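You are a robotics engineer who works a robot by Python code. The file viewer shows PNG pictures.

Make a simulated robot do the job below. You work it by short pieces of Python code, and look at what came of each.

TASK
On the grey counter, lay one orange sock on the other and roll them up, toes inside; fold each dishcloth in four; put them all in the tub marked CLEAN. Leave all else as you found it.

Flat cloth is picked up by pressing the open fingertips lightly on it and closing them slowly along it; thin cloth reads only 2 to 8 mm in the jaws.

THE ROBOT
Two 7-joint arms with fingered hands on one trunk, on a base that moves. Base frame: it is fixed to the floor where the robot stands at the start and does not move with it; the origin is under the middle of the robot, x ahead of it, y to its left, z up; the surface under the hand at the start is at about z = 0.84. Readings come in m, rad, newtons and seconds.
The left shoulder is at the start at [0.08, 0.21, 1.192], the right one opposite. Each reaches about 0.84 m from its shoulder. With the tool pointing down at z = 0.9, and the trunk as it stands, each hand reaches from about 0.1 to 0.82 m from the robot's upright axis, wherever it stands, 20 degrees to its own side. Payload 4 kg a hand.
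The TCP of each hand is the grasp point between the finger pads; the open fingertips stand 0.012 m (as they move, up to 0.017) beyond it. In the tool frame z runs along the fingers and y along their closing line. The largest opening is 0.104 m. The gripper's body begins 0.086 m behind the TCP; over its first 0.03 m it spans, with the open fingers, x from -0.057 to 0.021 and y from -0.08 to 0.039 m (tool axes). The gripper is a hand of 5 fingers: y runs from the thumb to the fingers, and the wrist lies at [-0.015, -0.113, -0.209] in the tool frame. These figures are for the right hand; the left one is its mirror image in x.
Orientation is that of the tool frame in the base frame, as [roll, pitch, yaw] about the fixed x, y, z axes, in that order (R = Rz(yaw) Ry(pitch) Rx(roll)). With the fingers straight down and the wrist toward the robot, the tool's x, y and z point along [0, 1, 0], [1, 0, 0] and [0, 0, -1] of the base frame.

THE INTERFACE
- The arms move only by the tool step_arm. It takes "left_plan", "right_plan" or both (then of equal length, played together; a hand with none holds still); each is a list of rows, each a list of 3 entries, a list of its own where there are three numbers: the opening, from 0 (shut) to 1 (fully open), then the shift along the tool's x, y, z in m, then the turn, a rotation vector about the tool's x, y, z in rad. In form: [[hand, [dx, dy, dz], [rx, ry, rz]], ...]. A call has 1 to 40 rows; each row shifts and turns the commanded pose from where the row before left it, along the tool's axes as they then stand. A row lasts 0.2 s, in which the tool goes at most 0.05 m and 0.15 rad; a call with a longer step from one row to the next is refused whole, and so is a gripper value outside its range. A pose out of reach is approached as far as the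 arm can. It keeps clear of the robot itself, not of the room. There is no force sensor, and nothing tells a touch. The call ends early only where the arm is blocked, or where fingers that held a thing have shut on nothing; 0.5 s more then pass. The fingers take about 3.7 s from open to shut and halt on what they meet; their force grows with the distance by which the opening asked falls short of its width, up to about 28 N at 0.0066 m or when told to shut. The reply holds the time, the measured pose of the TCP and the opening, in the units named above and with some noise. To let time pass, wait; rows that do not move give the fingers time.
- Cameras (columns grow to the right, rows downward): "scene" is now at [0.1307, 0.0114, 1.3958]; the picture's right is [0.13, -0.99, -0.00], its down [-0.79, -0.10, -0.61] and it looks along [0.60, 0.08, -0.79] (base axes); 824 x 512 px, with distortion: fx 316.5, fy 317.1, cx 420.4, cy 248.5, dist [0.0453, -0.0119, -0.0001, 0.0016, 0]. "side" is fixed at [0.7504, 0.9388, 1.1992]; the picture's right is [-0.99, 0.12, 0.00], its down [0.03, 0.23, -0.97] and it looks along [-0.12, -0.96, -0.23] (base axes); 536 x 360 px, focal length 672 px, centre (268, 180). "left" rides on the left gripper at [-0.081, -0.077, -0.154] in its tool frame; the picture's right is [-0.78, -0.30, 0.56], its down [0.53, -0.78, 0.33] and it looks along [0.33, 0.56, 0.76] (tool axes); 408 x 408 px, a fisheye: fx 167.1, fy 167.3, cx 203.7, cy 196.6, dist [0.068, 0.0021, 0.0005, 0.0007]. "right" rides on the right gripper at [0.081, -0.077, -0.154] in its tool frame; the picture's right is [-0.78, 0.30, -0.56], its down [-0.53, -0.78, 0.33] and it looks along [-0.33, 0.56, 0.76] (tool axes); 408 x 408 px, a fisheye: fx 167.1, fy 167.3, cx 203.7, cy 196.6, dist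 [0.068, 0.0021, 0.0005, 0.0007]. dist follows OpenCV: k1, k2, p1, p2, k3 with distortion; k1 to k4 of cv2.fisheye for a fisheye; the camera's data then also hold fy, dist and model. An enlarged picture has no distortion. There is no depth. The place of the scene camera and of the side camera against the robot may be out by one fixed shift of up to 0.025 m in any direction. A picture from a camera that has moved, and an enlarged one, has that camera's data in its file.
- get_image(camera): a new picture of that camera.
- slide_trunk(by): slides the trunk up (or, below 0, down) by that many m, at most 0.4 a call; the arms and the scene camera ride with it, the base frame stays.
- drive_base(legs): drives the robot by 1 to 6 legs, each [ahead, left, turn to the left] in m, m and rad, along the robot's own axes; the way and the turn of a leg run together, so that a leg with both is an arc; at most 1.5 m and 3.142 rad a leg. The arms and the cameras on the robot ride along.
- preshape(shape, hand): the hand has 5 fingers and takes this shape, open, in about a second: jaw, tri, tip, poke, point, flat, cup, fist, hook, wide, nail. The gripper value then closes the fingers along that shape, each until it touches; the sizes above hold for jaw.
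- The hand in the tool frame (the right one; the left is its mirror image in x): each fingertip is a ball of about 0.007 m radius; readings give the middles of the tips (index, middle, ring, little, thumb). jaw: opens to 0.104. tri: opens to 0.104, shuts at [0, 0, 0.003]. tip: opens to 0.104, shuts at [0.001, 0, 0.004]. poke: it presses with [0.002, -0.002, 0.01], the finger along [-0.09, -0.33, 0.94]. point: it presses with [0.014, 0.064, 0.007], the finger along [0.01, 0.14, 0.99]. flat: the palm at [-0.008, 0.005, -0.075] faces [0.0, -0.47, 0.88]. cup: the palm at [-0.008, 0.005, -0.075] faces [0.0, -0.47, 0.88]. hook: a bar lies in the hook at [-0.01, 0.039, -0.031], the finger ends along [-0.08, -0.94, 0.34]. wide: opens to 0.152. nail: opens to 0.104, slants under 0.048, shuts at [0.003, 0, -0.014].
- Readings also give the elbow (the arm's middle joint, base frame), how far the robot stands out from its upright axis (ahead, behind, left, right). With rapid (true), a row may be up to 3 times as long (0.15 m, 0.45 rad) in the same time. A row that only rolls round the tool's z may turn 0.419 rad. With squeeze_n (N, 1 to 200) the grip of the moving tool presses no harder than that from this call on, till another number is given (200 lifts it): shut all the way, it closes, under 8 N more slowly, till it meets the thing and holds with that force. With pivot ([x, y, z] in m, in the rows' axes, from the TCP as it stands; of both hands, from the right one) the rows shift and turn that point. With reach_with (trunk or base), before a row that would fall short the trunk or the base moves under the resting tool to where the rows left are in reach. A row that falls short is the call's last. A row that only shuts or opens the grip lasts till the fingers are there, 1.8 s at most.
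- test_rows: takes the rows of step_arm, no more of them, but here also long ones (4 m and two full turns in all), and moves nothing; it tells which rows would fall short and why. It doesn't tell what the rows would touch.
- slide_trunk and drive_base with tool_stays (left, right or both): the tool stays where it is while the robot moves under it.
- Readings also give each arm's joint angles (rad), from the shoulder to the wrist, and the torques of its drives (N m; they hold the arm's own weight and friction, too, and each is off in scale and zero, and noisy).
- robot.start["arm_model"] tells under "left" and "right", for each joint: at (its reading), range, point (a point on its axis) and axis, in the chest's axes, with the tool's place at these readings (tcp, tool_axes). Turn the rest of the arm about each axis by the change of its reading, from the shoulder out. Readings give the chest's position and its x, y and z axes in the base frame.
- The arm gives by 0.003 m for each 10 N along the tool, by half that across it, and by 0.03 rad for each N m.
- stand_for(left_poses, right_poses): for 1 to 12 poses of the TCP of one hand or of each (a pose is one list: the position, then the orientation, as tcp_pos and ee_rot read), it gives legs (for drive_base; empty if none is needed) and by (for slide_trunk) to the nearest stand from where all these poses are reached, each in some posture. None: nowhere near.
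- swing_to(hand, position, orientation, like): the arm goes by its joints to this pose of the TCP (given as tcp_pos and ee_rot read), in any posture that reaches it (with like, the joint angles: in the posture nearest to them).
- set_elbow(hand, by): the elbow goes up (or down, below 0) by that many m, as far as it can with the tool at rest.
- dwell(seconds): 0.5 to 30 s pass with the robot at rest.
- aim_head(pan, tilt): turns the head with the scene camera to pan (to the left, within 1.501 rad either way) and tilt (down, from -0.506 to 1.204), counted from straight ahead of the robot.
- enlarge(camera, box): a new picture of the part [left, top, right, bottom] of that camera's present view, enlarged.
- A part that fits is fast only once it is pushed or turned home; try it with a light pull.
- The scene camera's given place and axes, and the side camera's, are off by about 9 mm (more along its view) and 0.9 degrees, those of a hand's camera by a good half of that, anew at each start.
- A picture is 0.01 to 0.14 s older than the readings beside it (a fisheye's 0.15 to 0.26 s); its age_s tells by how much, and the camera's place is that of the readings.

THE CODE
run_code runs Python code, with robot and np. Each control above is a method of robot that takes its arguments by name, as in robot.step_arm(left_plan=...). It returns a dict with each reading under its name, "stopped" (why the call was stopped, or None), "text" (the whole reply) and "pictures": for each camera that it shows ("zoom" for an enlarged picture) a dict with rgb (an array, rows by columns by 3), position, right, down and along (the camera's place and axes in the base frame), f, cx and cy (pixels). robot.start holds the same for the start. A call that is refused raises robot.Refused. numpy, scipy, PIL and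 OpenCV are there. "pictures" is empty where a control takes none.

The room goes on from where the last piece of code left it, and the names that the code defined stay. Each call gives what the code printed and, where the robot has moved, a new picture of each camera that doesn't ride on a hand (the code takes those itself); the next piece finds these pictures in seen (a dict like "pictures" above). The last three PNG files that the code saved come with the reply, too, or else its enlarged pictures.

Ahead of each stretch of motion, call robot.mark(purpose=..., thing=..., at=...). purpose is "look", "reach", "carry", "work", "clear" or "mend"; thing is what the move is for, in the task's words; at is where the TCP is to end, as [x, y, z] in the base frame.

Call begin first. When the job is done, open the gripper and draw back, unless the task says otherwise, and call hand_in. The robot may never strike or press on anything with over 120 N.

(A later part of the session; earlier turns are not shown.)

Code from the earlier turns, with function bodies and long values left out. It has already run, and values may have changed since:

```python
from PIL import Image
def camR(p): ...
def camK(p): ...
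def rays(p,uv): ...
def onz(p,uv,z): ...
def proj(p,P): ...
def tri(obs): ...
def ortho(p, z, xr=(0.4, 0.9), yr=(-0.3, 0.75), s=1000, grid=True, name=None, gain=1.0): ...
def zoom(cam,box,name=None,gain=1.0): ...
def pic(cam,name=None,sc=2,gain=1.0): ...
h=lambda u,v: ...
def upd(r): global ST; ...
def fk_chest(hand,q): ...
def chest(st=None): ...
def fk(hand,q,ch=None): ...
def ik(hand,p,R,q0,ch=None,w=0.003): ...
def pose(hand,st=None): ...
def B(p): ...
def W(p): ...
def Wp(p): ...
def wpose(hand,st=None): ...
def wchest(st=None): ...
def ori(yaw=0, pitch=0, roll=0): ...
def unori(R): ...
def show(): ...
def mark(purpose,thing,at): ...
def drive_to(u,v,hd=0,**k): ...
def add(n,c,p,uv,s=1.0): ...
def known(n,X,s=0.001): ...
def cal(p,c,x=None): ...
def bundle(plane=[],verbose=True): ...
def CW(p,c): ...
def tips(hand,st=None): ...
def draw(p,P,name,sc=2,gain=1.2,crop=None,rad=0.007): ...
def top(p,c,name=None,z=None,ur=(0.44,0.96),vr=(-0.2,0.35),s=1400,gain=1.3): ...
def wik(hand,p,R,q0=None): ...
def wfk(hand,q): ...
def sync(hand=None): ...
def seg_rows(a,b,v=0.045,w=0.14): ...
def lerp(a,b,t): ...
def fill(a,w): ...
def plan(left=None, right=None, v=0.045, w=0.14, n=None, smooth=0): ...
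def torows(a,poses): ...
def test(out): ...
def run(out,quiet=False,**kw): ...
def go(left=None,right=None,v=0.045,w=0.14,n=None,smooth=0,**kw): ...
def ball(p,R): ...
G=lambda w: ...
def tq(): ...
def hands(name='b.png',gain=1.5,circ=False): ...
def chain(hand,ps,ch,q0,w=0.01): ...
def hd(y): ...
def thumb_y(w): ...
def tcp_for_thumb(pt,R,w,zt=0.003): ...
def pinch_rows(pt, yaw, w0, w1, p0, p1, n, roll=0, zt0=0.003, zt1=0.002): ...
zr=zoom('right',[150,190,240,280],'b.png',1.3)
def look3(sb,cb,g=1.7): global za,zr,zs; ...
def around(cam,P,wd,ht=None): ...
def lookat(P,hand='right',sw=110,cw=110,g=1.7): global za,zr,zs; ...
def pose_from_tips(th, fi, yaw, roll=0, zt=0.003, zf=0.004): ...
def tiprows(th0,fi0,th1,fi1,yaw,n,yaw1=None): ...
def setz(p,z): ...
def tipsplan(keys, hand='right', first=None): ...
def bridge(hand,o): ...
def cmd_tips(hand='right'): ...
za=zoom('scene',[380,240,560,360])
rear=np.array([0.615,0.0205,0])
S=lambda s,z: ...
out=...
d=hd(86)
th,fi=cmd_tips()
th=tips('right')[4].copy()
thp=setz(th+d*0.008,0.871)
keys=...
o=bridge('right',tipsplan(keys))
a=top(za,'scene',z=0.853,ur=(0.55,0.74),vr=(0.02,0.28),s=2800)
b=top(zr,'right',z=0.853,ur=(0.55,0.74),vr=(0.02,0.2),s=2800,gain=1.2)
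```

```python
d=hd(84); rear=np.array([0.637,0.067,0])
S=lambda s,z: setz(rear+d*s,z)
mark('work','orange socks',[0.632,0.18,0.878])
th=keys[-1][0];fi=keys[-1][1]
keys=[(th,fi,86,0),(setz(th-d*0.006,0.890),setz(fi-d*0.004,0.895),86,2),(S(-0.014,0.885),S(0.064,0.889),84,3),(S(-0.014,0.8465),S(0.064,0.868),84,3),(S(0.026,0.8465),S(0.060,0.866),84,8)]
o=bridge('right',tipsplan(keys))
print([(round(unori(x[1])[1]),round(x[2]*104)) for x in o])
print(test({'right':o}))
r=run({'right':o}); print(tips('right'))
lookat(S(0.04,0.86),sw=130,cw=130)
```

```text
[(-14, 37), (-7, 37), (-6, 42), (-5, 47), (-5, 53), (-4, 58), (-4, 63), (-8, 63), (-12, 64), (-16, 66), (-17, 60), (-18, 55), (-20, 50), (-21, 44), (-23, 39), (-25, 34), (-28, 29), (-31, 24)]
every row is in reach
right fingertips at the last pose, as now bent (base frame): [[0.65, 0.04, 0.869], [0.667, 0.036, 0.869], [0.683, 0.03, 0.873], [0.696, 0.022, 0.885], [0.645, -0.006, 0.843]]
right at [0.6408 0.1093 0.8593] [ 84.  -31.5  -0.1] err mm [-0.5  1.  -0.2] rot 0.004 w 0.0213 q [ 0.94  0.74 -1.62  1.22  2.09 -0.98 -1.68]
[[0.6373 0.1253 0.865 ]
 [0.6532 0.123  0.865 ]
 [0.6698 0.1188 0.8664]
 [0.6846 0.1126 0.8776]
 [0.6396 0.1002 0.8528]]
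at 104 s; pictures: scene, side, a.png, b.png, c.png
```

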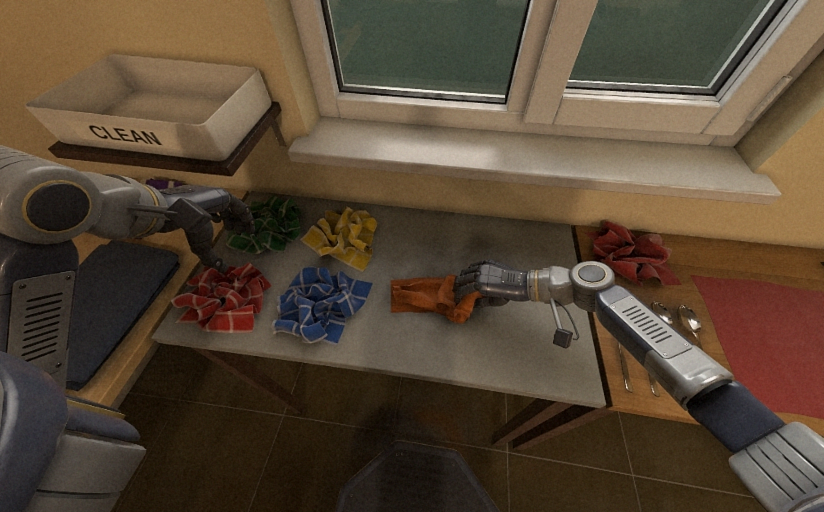

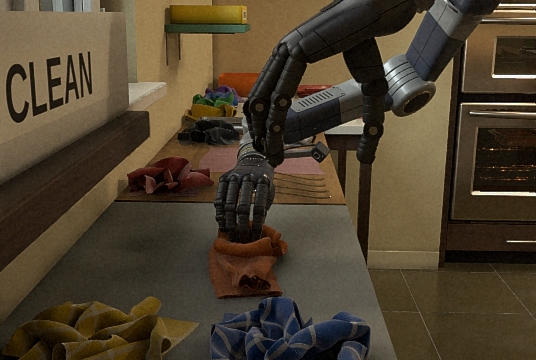

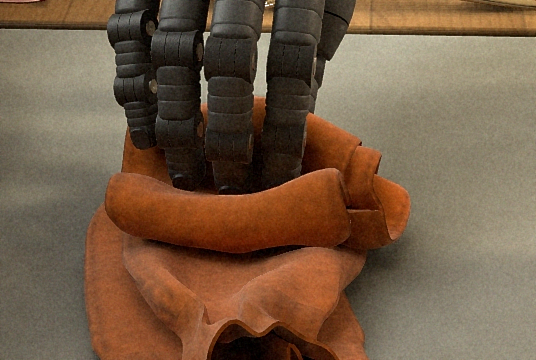

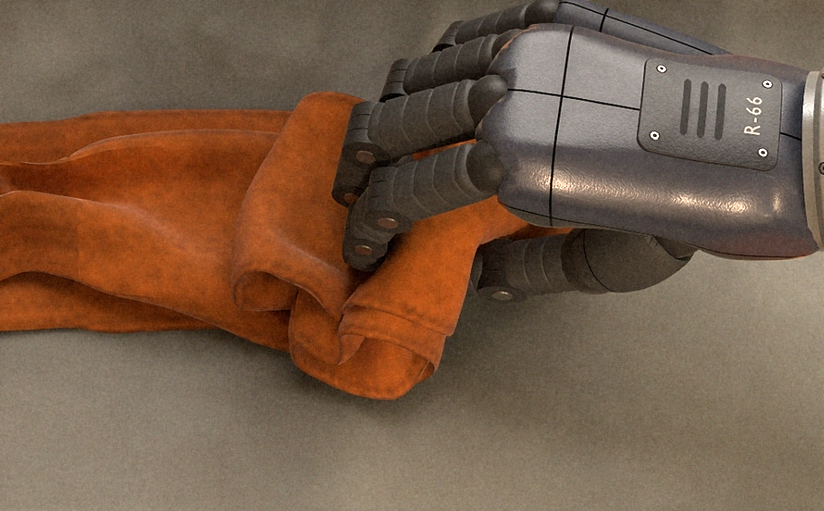

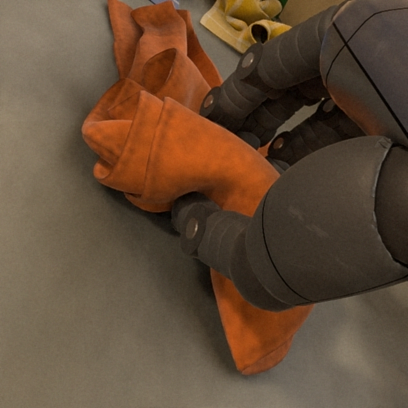

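```python
out=plan(right=[([0.640,0.118,0.878],ori(86,-7),None),([0.638,0.133,0.895],ori(90,28),None),([0.636,0.150,0.893],ori(93,56),None),([0.633,0.183,0.879],ori(95,58),None)],n=[3,5,4,4],smooth=1)
t=test(out);print(t)
if t.startswith('every'):
    r=run(out)
    lookat([0.64,0.16,0.865],sw=130,cw=130)
```

```text
every row is in reach
right fingertips at the last pose, as now bent (base frame): [[0.647, 0.095, 0.863], [0.664, 0.095, 0.863], [0.681, 0.094, 0.867], [0.696, 0.105, 0.873], [0.652, 0.08, 0.89]]
right at [0.6328 0.1832 0.8788] [94.9 58.2 -0.2] err mm [-0.2  0.2 -0.2] rot 0.004 w 0.0219 q [-0.41  1.37 -2.04  0.75  1.61 -1.44 -0.44]
at 108 s; pictures: scene, side, a.png, b.png, c.png
```

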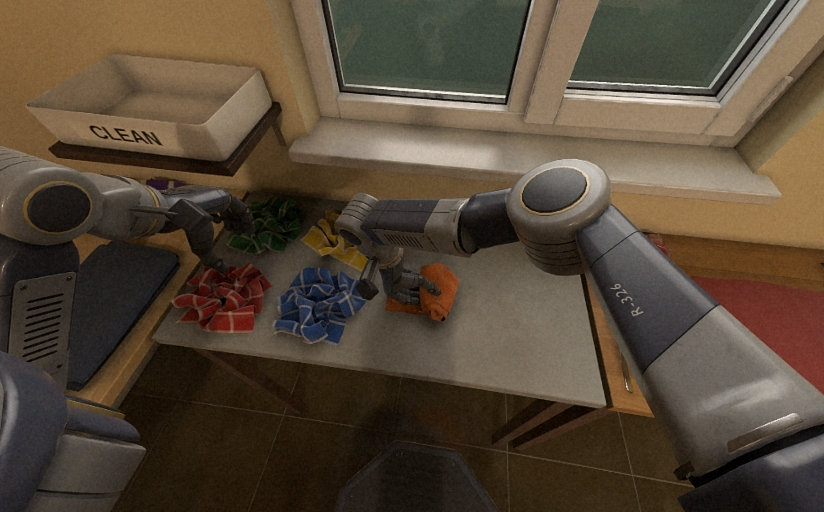

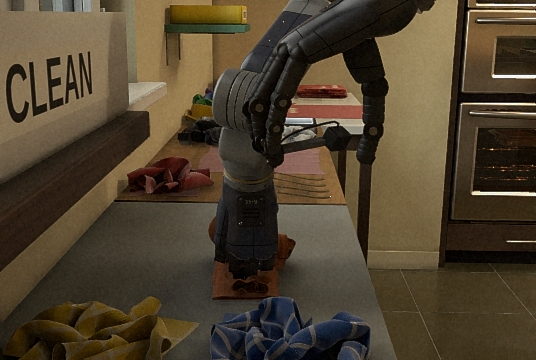

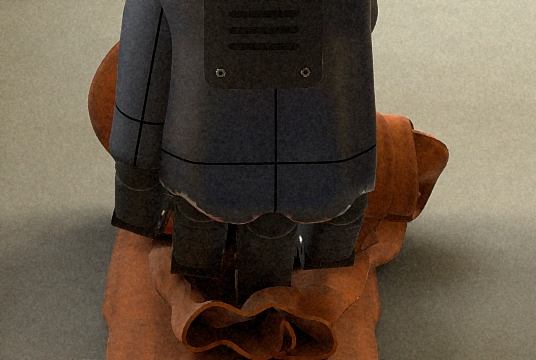

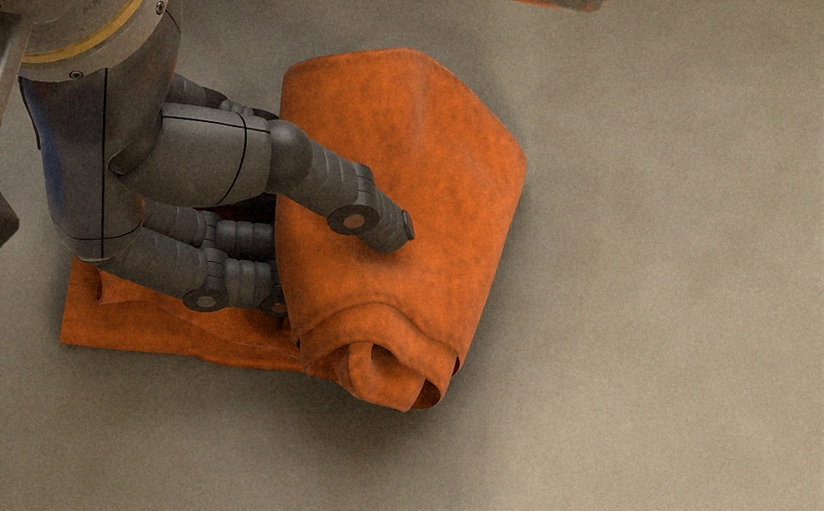

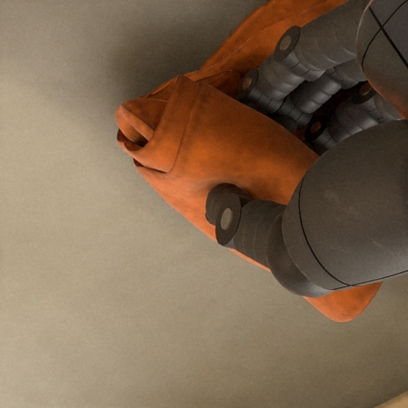

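```python
d=hd(95)
th,fi=cmd_tips(); print(th,fi,tips('right'))
tm=tips('right')[4].copy(); 
thp=setz(tm+d*0.010,0.880)
keys=[(th,fi,95,0),(setz(tm+d*0.003,0.890),setz(fi+d*0.020,0.866),95,3),(thp,setz(thp+d*0.050,0.872),95,3),(thp,setz(thp+d*0.050,0.895),95,2)]
o=bridge('right',tipsplan(keys))
print([(round(unori(x[1])[1]),round(x[2]*104)) for x in o])
r=run({'right':o}); print(tips('right'))
lookat([0.64,0.19,0.865],sw=130,cw=130)
a=top(za,'scene',z=0.853,ur=(0.55,0.74),vr=(0.08,0.3),s=2800);b=top(zr,'right',z=0.853,ur=(0.55,0.74),vr=(0.08,0.3),s=2800,gain=1.2)
Image.fromarray(np.hstack([a,b])).save('a.png')
```

```text
[0.6341 0.1699 0.8944] [0.6324 0.1896 0.8608] [[0.6271 0.1876 0.8619]
 [0.6436 0.1903 0.8632]
 [0.6602 0.1916 0.8693]
 [0.6727 0.2034 0.8739]
 [0.6339 0.1721 0.8919]]
[(52, 24), (45, 24), (39, 25), (33, 27), (26, 28), (19, 30), (13, 32), (8, 35), (1, 35), (-5, 35), (-12, 36), (-18, 37)]
right at [0.6306 0.2068 0.8899] [ 95.  -17.8  -0.1] err mm [-0.3  0.4 -1.1] rot 0.002 w 0.0354 q [ 0.52  0.99 -1.65  1.29  1.95 -0.82 -1.28]
[[0.6218 0.2303 0.8932]
 [0.6405 0.2331 0.8934]
 [0.6563 0.2336 0.8976]
 [0.6709 0.2332 0.9103]
 [0.6342 0.1825 0.8782]]
at 113 s; pictures: scene, side, b.png, c.png, a.png
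```

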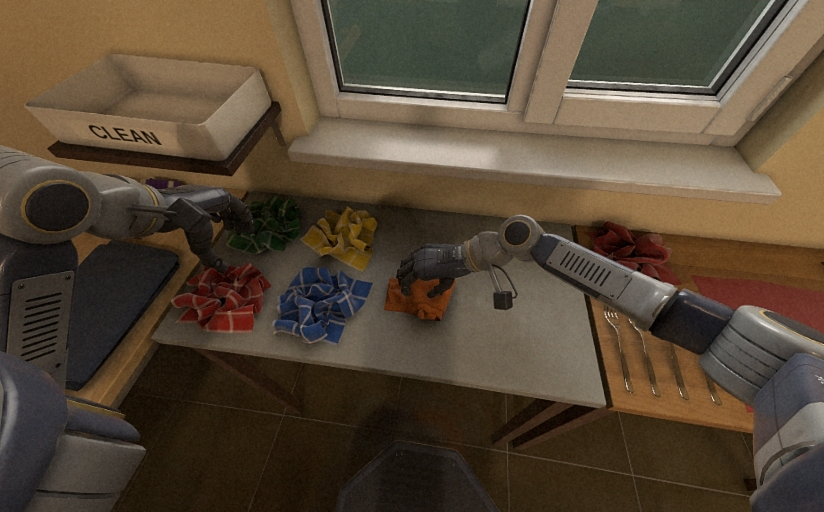

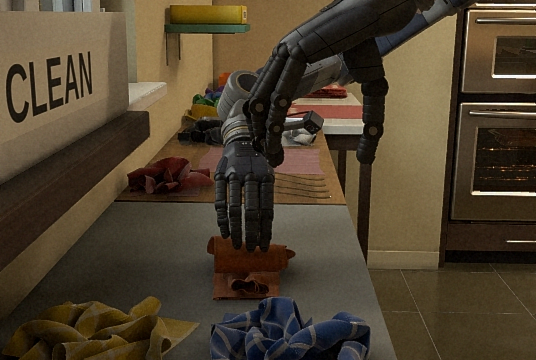

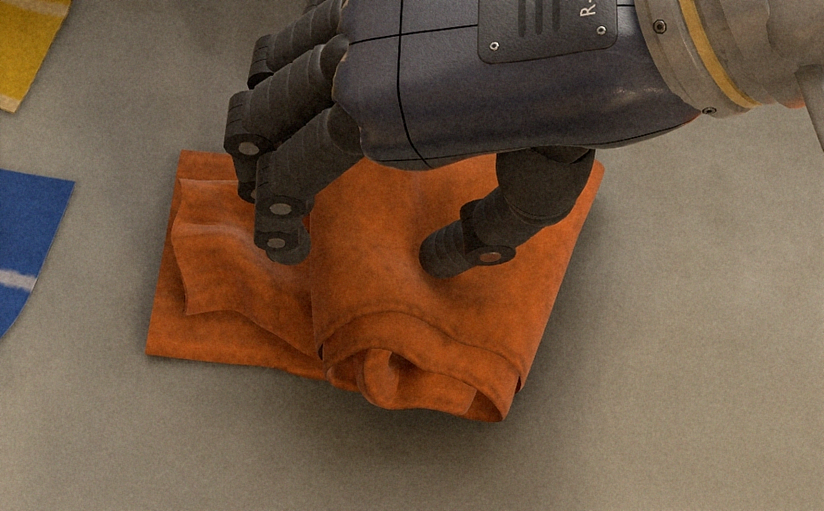

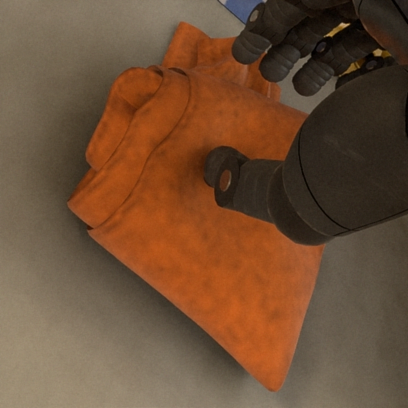

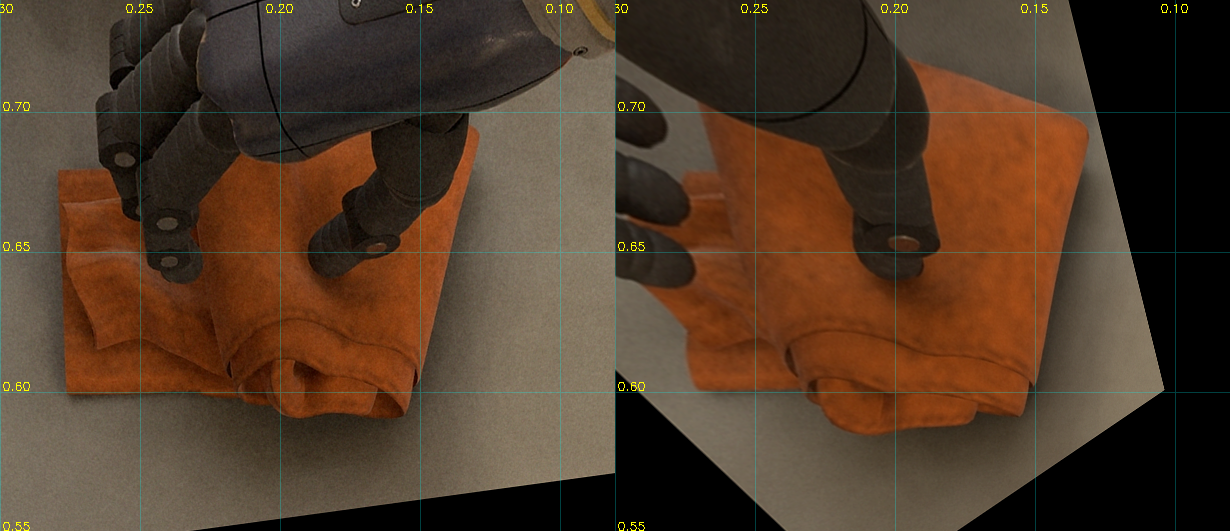

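```python
d=hd(88); rear=np.array([0.640,0.145,0])
S=lambda s,z: setz(rear+d*s,z)
mark('work','orange socks',[0.635,0.20,0.885])
th=keys[-1][0];fi=keys[-1][1]
keys=[(th,fi,95,0),(setz(th-d*0.006,0.896),setz(fi-d*0.004,0.900),93,2),(S(-0.014,0.888),S(0.066,0.895),88,3),(S(-0.014,0.8465),S(0.068,0.872),88,3),(S(0.026,0.8465),S(0.063,0.869),88,8)]
o=bridge('right',tipsplan(keys))
print([(round(unori(x[1])[1]),round(x[2]*104)) for x in o])
t=test({'right':o});print(t)
r=run({'right':o}); print(tips('right'))
lookat(S(0.04,0.86),sw=130,cw=130)
```

```text
[(-12, 37), (-6, 37), (-6, 42), (-6, 48), (-6, 54), (-6, 59), (-6, 65), (-10, 67), (-14, 68), (-18, 71), (-19, 65), (-20, 60), (-21, 54), (-23, 49), (-25, 44), (-27, 38), (-29, 33), (-33, 28)]
every row is in reach
right fingertips at the last pose, as now bent (base frame): [[0.66, 0.118, 0.871], [0.677, 0.115, 0.871], [0.693, 0.11, 0.875], [0.707, 0.103, 0.886], [0.659, 0.073, 0.843]]
right at [0.6404 0.1875 0.8603] [ 88.  -32.6  -0.2] err mm [-1.1 -0.5 -0.7] rot 0.004 w 0.029 q [ 0.68  0.72 -1.53  1.15  2.09 -0.9  -1.66]
[[0.6351 0.2071 0.8688]
 [0.6518 0.2061 0.8688]
 [0.668  0.2019 0.8712]
 [0.6837 0.1967 0.8815]
 [0.6397 0.176  0.8518]]
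at 118 s; pictures: scene, side, a.png, b.png, c.png
```

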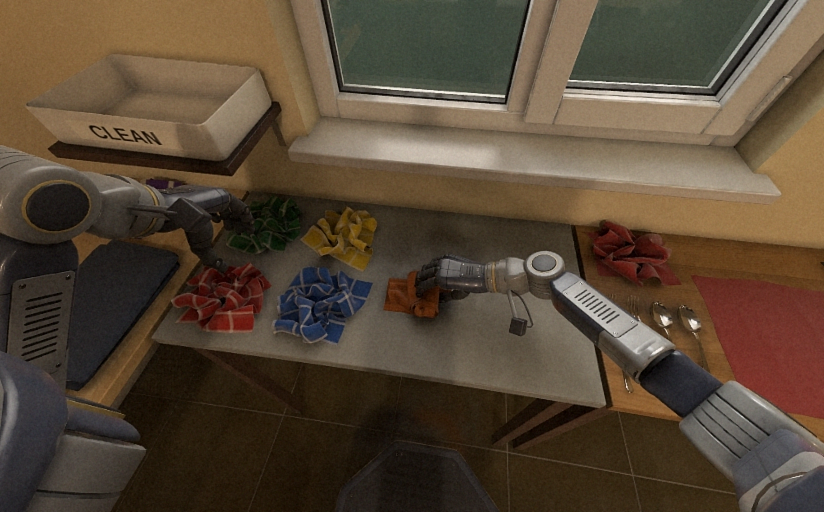

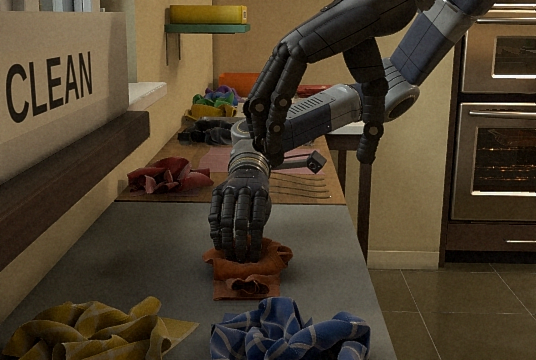

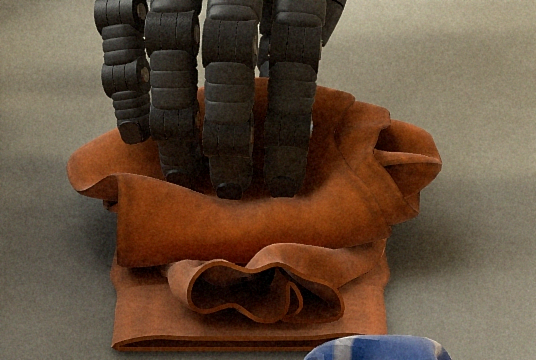

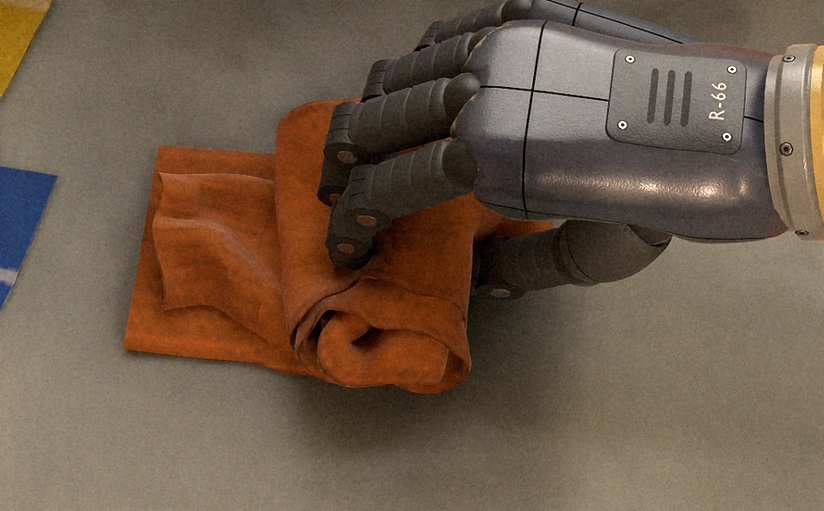

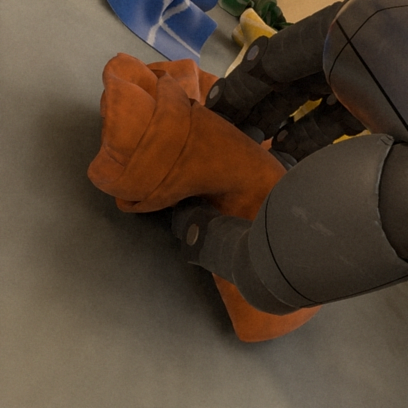

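```python
out=plan(right=[([0.640,0.170,0.876],ori(89,-8),None),([0.639,0.155,0.890],ori(90,26),None),([0.638,0.160,0.892],ori(90,52),None),([0.637,0.195,0.885],ori(90,56),None)],n=[3,5,4,4],smooth=1)
t=test(out);print(t)
if t.startswith('every'):
    r=run(out)
    lookat([0.64,0.18,0.865],sw=130,cw=130)
```

```text
every row is in reach
right fingertips at the last pose, as now bent (base frame): [[0.654, 0.11, 0.866], [0.67, 0.106, 0.867], [0.687, 0.104, 0.873], [0.703, 0.113, 0.88], [0.656, 0.089, 0.898]]
right at [0.6362 0.1963 0.8845] [90.  55.9 -0.1] err mm [-0.8  1.3 -0.5] rot 0.002 w 0.0165 q [-0.44  1.4  -2.05  0.69  1.69 -1.43 -0.42]
at 123 s; pictures: scene, side, a.png, b.png, c.png
```

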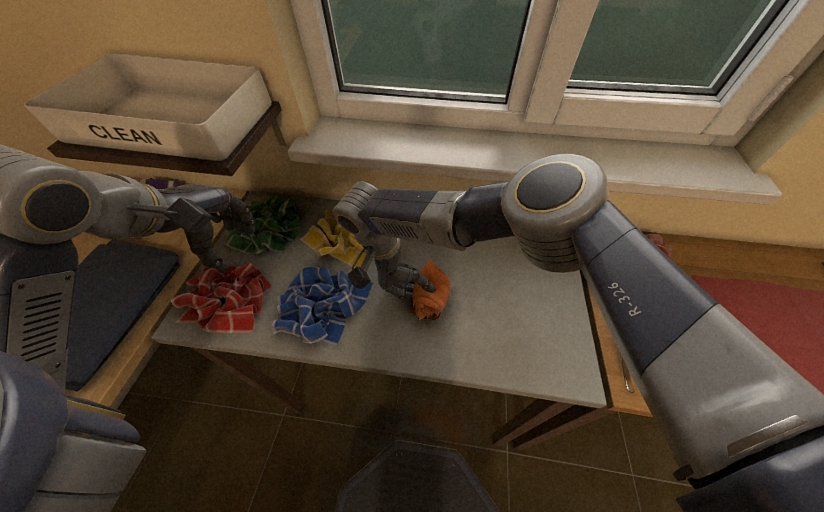

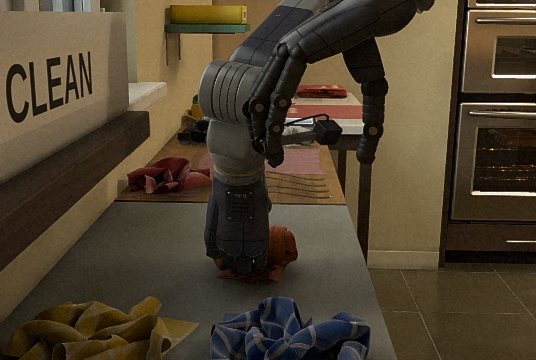

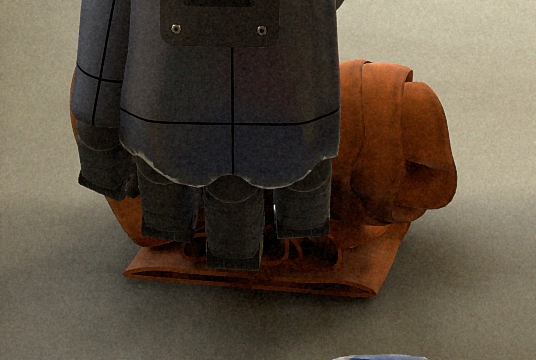

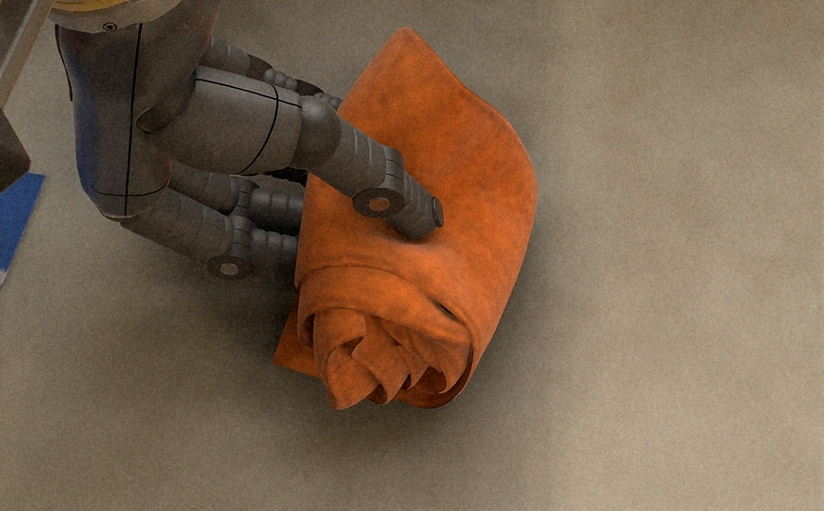

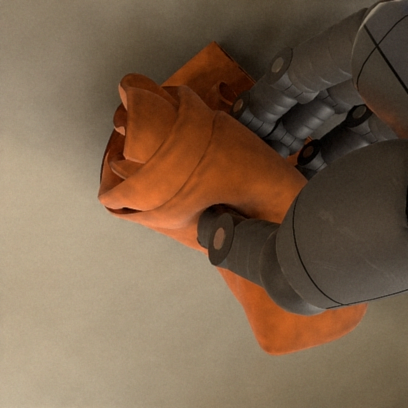

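```python
d=hd(90)
th,fi=cmd_tips(); tm=tips('right')[4].copy(); print(th,fi,tips('right'))
thp=setz(tm+d*0.022,0.887)
keys=[(th,fi,90,0),(setz(tm+d*0.006,0.897),setz(fi+d*0.022,0.869),90,3),(thp,setz(thp+d*0.050,0.874),90,4),(setz(thp-d*0.005,0.905),setz(thp+d*0.052,0.905),90,3),(setz(thp-d*0.04,0.912),setz(thp+d*0.04,0.915),90,3)]
o=bridge('right',tipsplan(keys))
print([(round(unori(x[1])[1]),round(x[2]*104)) for x in o])
r=run({'right':o}); print(tips('right'))
lookat([0.64,0.2,0.865],sw=130,cw=110)
```

```text
[0.637  0.1802 0.9016] [0.637  0.2035 0.8653] [[0.6301 0.2011 0.8688]
 [0.6471 0.2013 0.8698]
 [0.6639 0.2017 0.8762]
 [0.6784 0.2129 0.8814]
 [0.6371 0.1832 0.8981]]
[(49, 28), (43, 29), (36, 31), (30, 31), (24, 33), (19, 34), (13, 36), (8, 38), (3, 40), (-1, 42), (-2, 48), (-2, 53), (-3, 59), (-3, 65)]
right at [0.6361 0.2063 0.9164] [89.8 -2.9  0.2] err mm [-1.   0.7 -0.6] rot 0.005 w 0.0648 q [ 0.4   1.27 -1.78  1.41  1.77 -0.75 -0.75]
[[0.6297 0.2452 0.915 ]
 [0.6472 0.2461 0.9149]
 [0.6641 0.2461 0.9184]
 [0.678  0.2464 0.9303]
 [0.6357 0.1658 0.9117]]
at 126 s; pictures: scene, side, a.png, b.png, c.png
```

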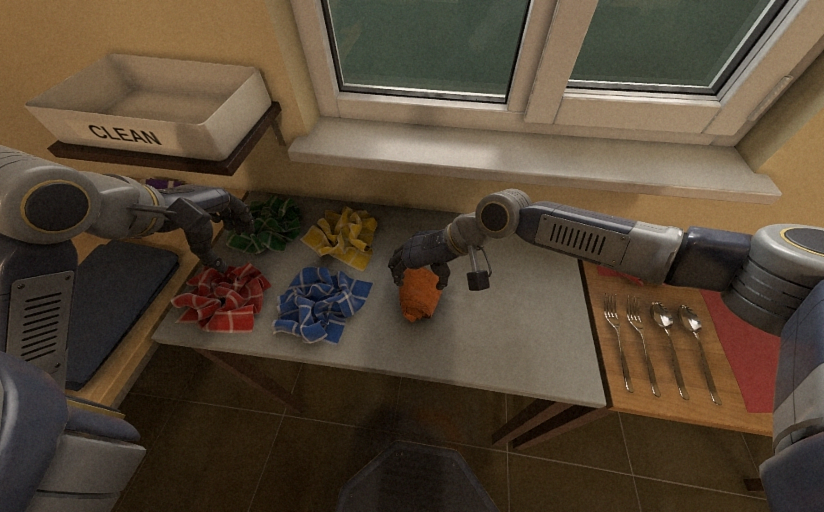

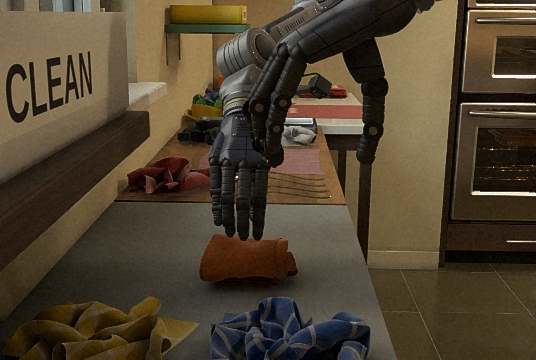

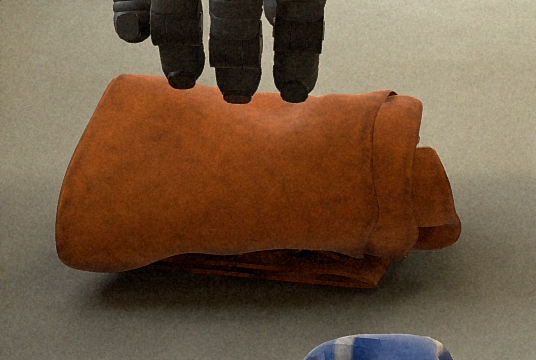

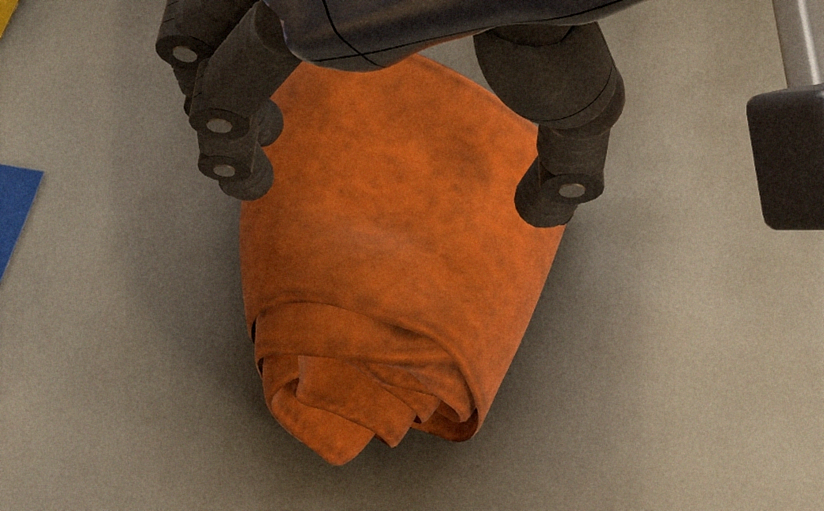

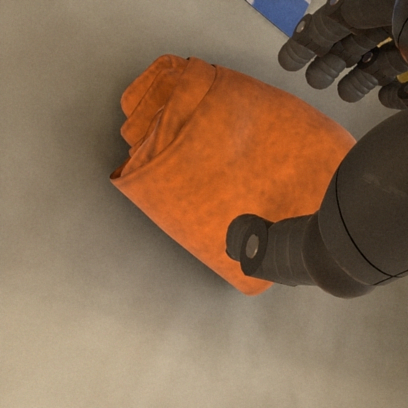

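```python
zb1=zoom('scene',[262,255,382,355],'a.png',1.5)
zy1=zoom('scene',[290,195,400,280],'b.png',1.5)
zt1=zoom('scene',[20,40,300,190],'c.png',1.2)
zr1=zoom('scene',[160,250,285,345]); zg1=zoom('scene',[215,185,315,260])
top(za,'scene',z=0.86,ur=(0.55,0.74),vr=(0.08,0.3),s=2800);
```

```text
at 126 s; pictures: a.png, b.png, c.png
```

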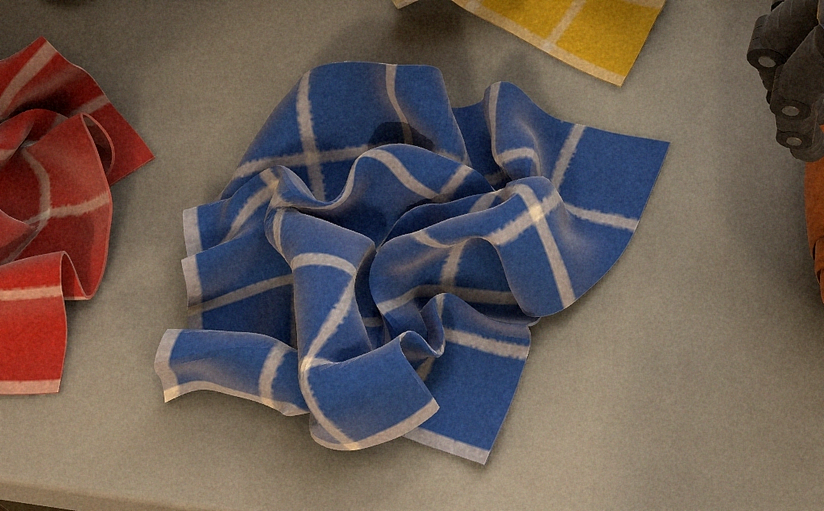

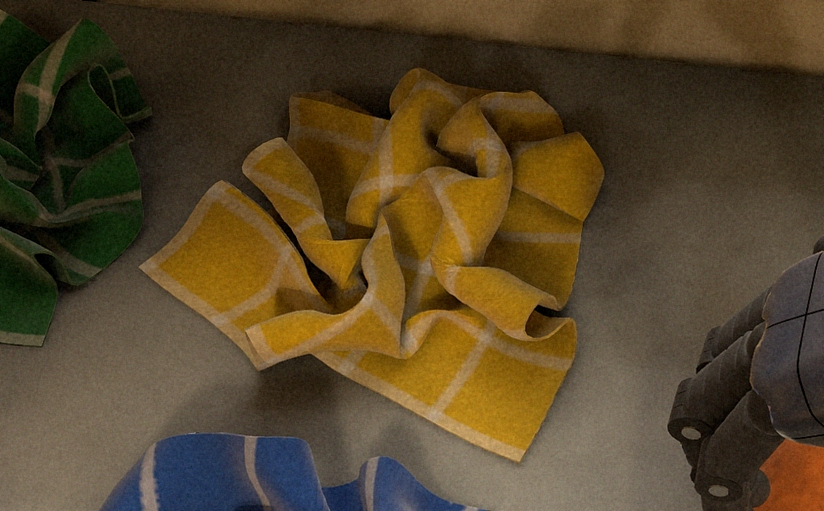

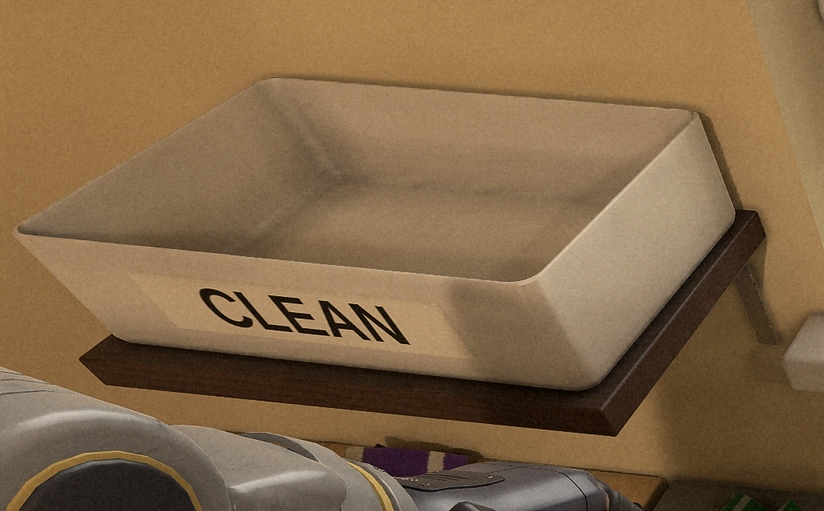

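```python
lb1=zoom('left',[225,155,345,275],'a.png',1.5)
ly1=zoom('left',[205,115,300,205],'b.png',1.5)
sb1=zoom('side',[0,250,400,360],'c.png',1.5)
c=CW(zt1,'scene')
for z in[1.185,1.195,1.205]:
    print(z,onz(c,[(25,197),(545,258),(733,82),(270,38)],z).round(3).tolist())
```

```text
1.185 [[0.747, 0.865, 1.185], [0.731, 0.553, 1.185], [0.94, 0.541, 1.185], [0.956, 0.876, 1.185]]
1.195 [[0.731, 0.84, 1.195], [0.717, 0.539, 1.195], [0.917, 0.527, 1.195], [0.933, 0.851, 1.195]]
1.205 [[0.716, 0.815, 1.205], [0.702, 0.525, 1.205], [0.895, 0.514, 1.205], [0.911, 0.826, 1.205]]
at 126 s; pictures: a.png, b.png, c.png
```

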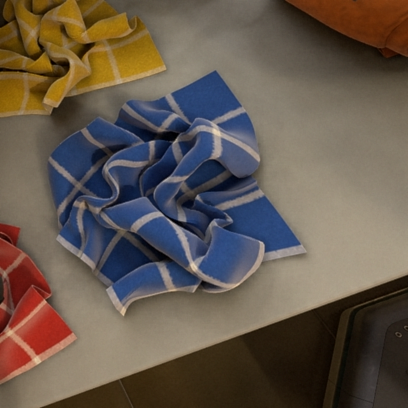

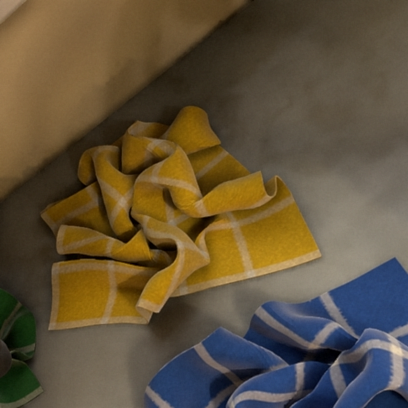

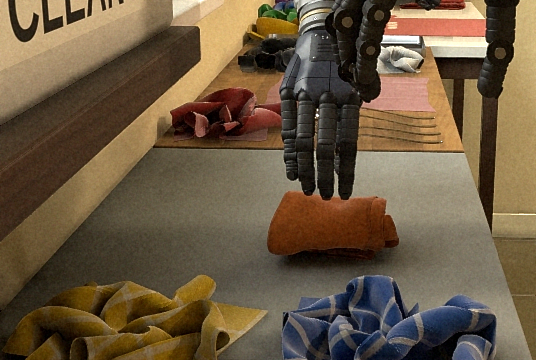

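```python
d=hd(86); c0=np.array([0.641,0.195,0]); S=lambda s,z: setz(c0+d*s,z)
mark('reach','rolled socks',S(0,0.86))
th=keys[-1][0];fi=keys[-1][1]
keys=[(th,fi,90,0),(S(-0.052,0.89),S(0.048,0.895),86,3),(S(-0.052,0.850),S(0.048,0.860),86,2),(S(-0.019,0.851),S(0.021,0.861),86,10)]
o=bridge('right',tipsplan(keys))
r=run({'right':o}); print(tips('right'))
lookat([0.64,0.2,0.865],sw=130,cw=110)
```

```text
right at [0.6403 0.1956 0.8592] [ 85.9 -15.3  -0.1] err mm [-0.8  0.  -0.3] rot 0.004 w 0.0238 q [ 0.56  0.96 -1.74  1.31  1.85 -0.66 -1.14]
[[0.6357 0.213  0.8594]
 [0.6522 0.2115 0.8594]
 [0.6692 0.2079 0.8618]
 [0.6831 0.2032 0.8738]
 [0.6379 0.179  0.8538]]
at 130 s; pictures: scene, side, a.png, b.png, c.png
```

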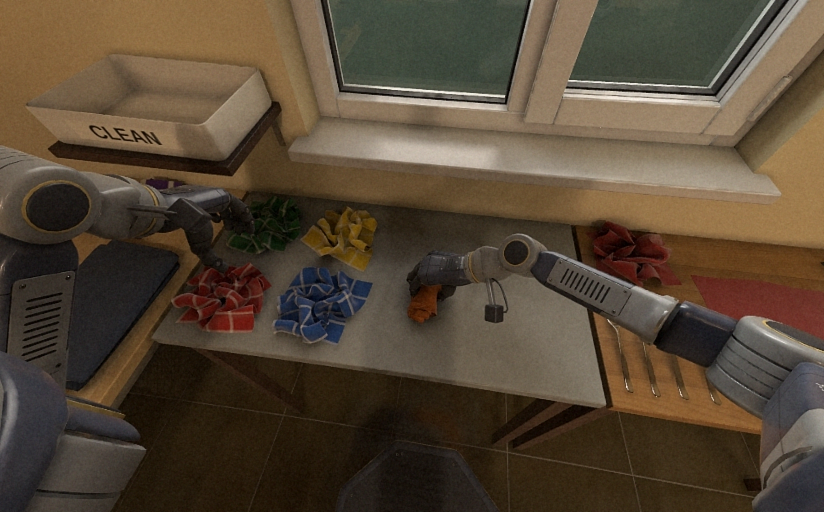

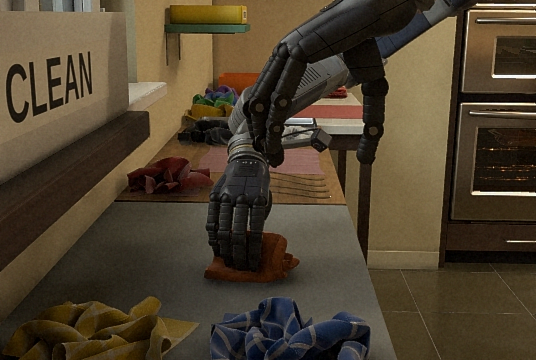

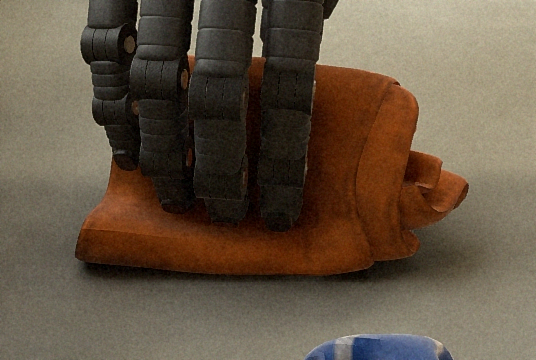

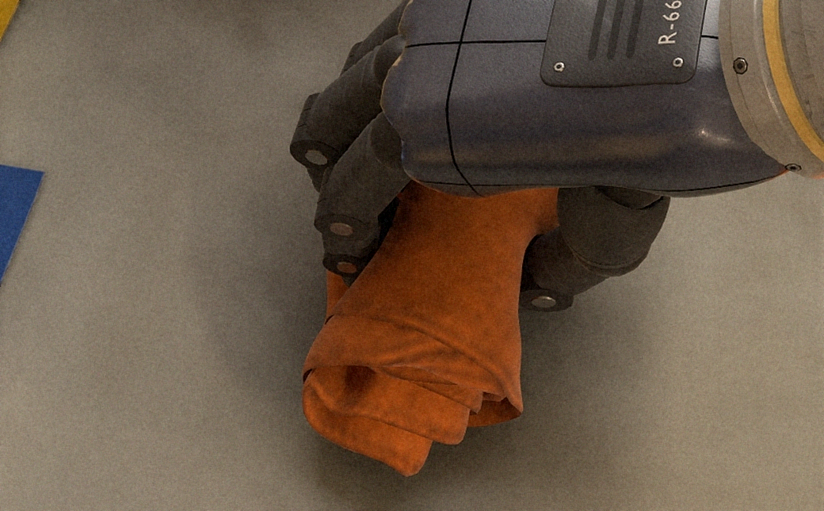

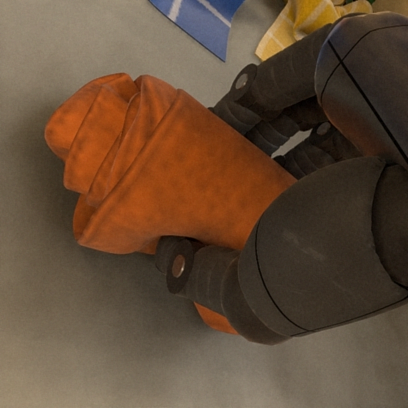

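```python
mark('carry','rolled socks',[0.818,0.08,0.86])
out=plan(right=[([0.65,0.18,0.882],ori(80,-15),None),([0.76,0.11,0.885],ori(40,-15),None),([0.835,0.083,0.878],ori(5,-15),None),([0.818,0.08,0.860],ori(5,-15),None)],n=[2,5,5,3],smooth=1)
r=run(out)
lookat([0.82,0.08,0.865],sw=130,cw=110)
```

```text
right at [0.8169 0.0809 0.8611] [  4.8 -15.1   0.1] err mm [-1.1  0.9  1.1] rot 0.004 w 0.0174 q [ 0.45  0.72 -1.32  1.24 -0.   -0.82  0.95]
at 135 s; pictures: scene, side, a.png, b.png, c.png
```

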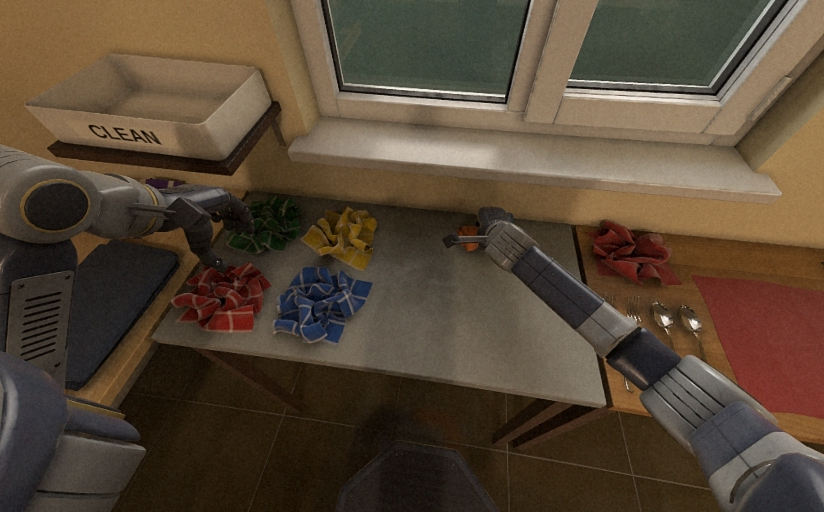

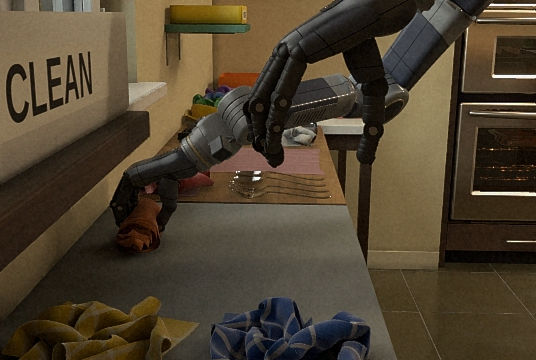

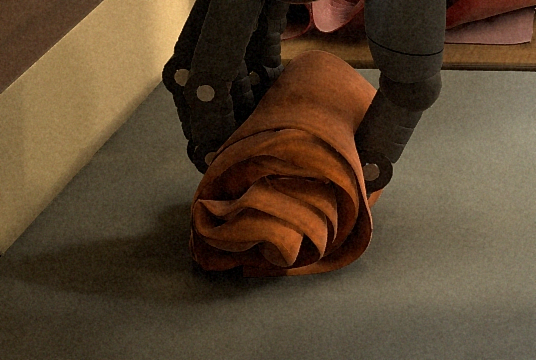

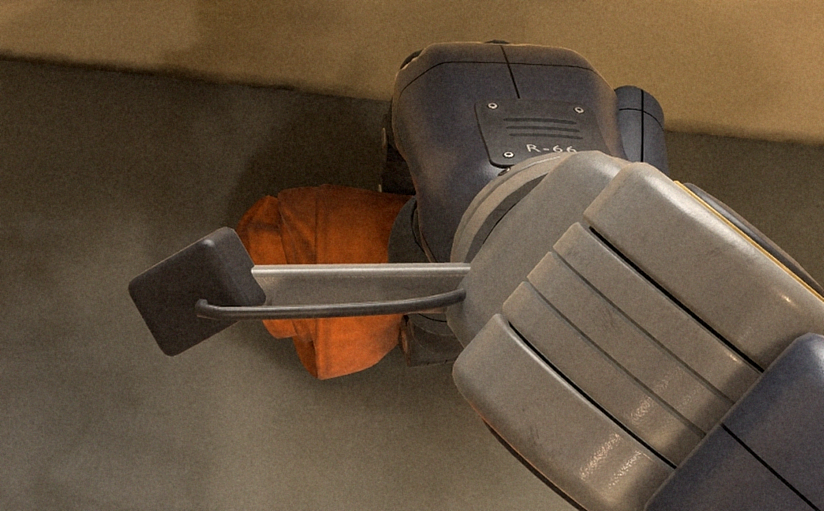

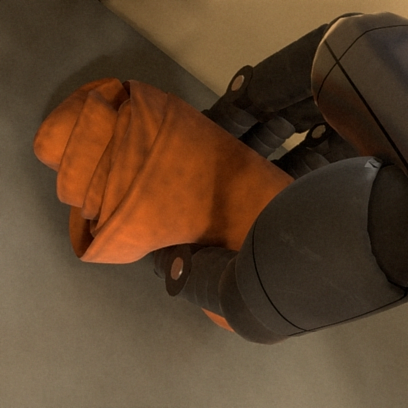

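```python
mark('clear','rolled socks',[0.68,0.16,0.95])
d=hd(5); c0=np.array([0.817,0.08,0]); S=lambda s,z: setz(c0+d*s,z)
th,fi=cmd_tips()
keys=[(th,fi,5,0),(S(-0.043,0.853),S(0.041,0.865),5,8),(S(-0.045,0.908),S(0.039,0.92),5,3)]
o=bridge('right',tipsplan(keys)); a=o[-1]
b=(np.array([0.69,0.16,0.955]),ori(40,-5),G(.03))
o+=[lerp(a,b,(j+1)/5) for j in range(5)]
r=run({'right':o})
zs=zoom('side',[80,190,210,277],'a.png',1.8)
a=top(zb1,'scene',z=0.843,ur=(0.48,0.74),vr=(0.28,0.56),s=2400,gain=1.5);b=top(lb1,'left',z=0.843,ur=(0.48,0.74),vr=(0.28,0.56),s=2400,gain=1.5)
Image.fromarray(np.hstack([a,b])).save('b.png')
for n,u1,u2 in[('A',(669,142),(217,70)),('B',(486,464),(306,252)),('C',(165,402),(124,317)),('D',(183,210),(56,238))]:
    print(n,*tri([(CW(zb1,'scene'),u1),(CW(lb1,'left'),u2)]),onz(CW(zb1,'scene'),u1,0.843),onz(CW(lb1,'left'),u2,0.843))
```

```text
right at [0.6885 0.1603 0.9539] [39.7 -5.1 -0.1] err mm [-1.5  0.3 -1.1] rot 0.005 w 0.0317 q [ 0.55  0.91 -1.43  1.7   0.66 -1.06  0.38]
A [0.6641 0.3163 0.8453] [0.0014, 0.0014] [[0.667  0.3167 0.843 ]] [[0.6637 0.3161 0.843 ]]
B [0.5132 0.3544 0.847 ] [0.0013, 0.0013] [[0.5156 0.355  0.843 ]] [[0.5123 0.3545 0.843 ]]
C [0.5191 0.4854 0.8504] [0.0015, 0.0015] [[0.5228 0.4882 0.843 ]] [[0.5185 0.4879 0.843 ]]
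D [0.595  0.5042 0.8636] [0.001, 0.001] [[0.6055 0.5153 0.843 ]] [[0.5999 0.5101 0.843 ]]
at 139 s; pictures: scene, side, a.png, b.png
```

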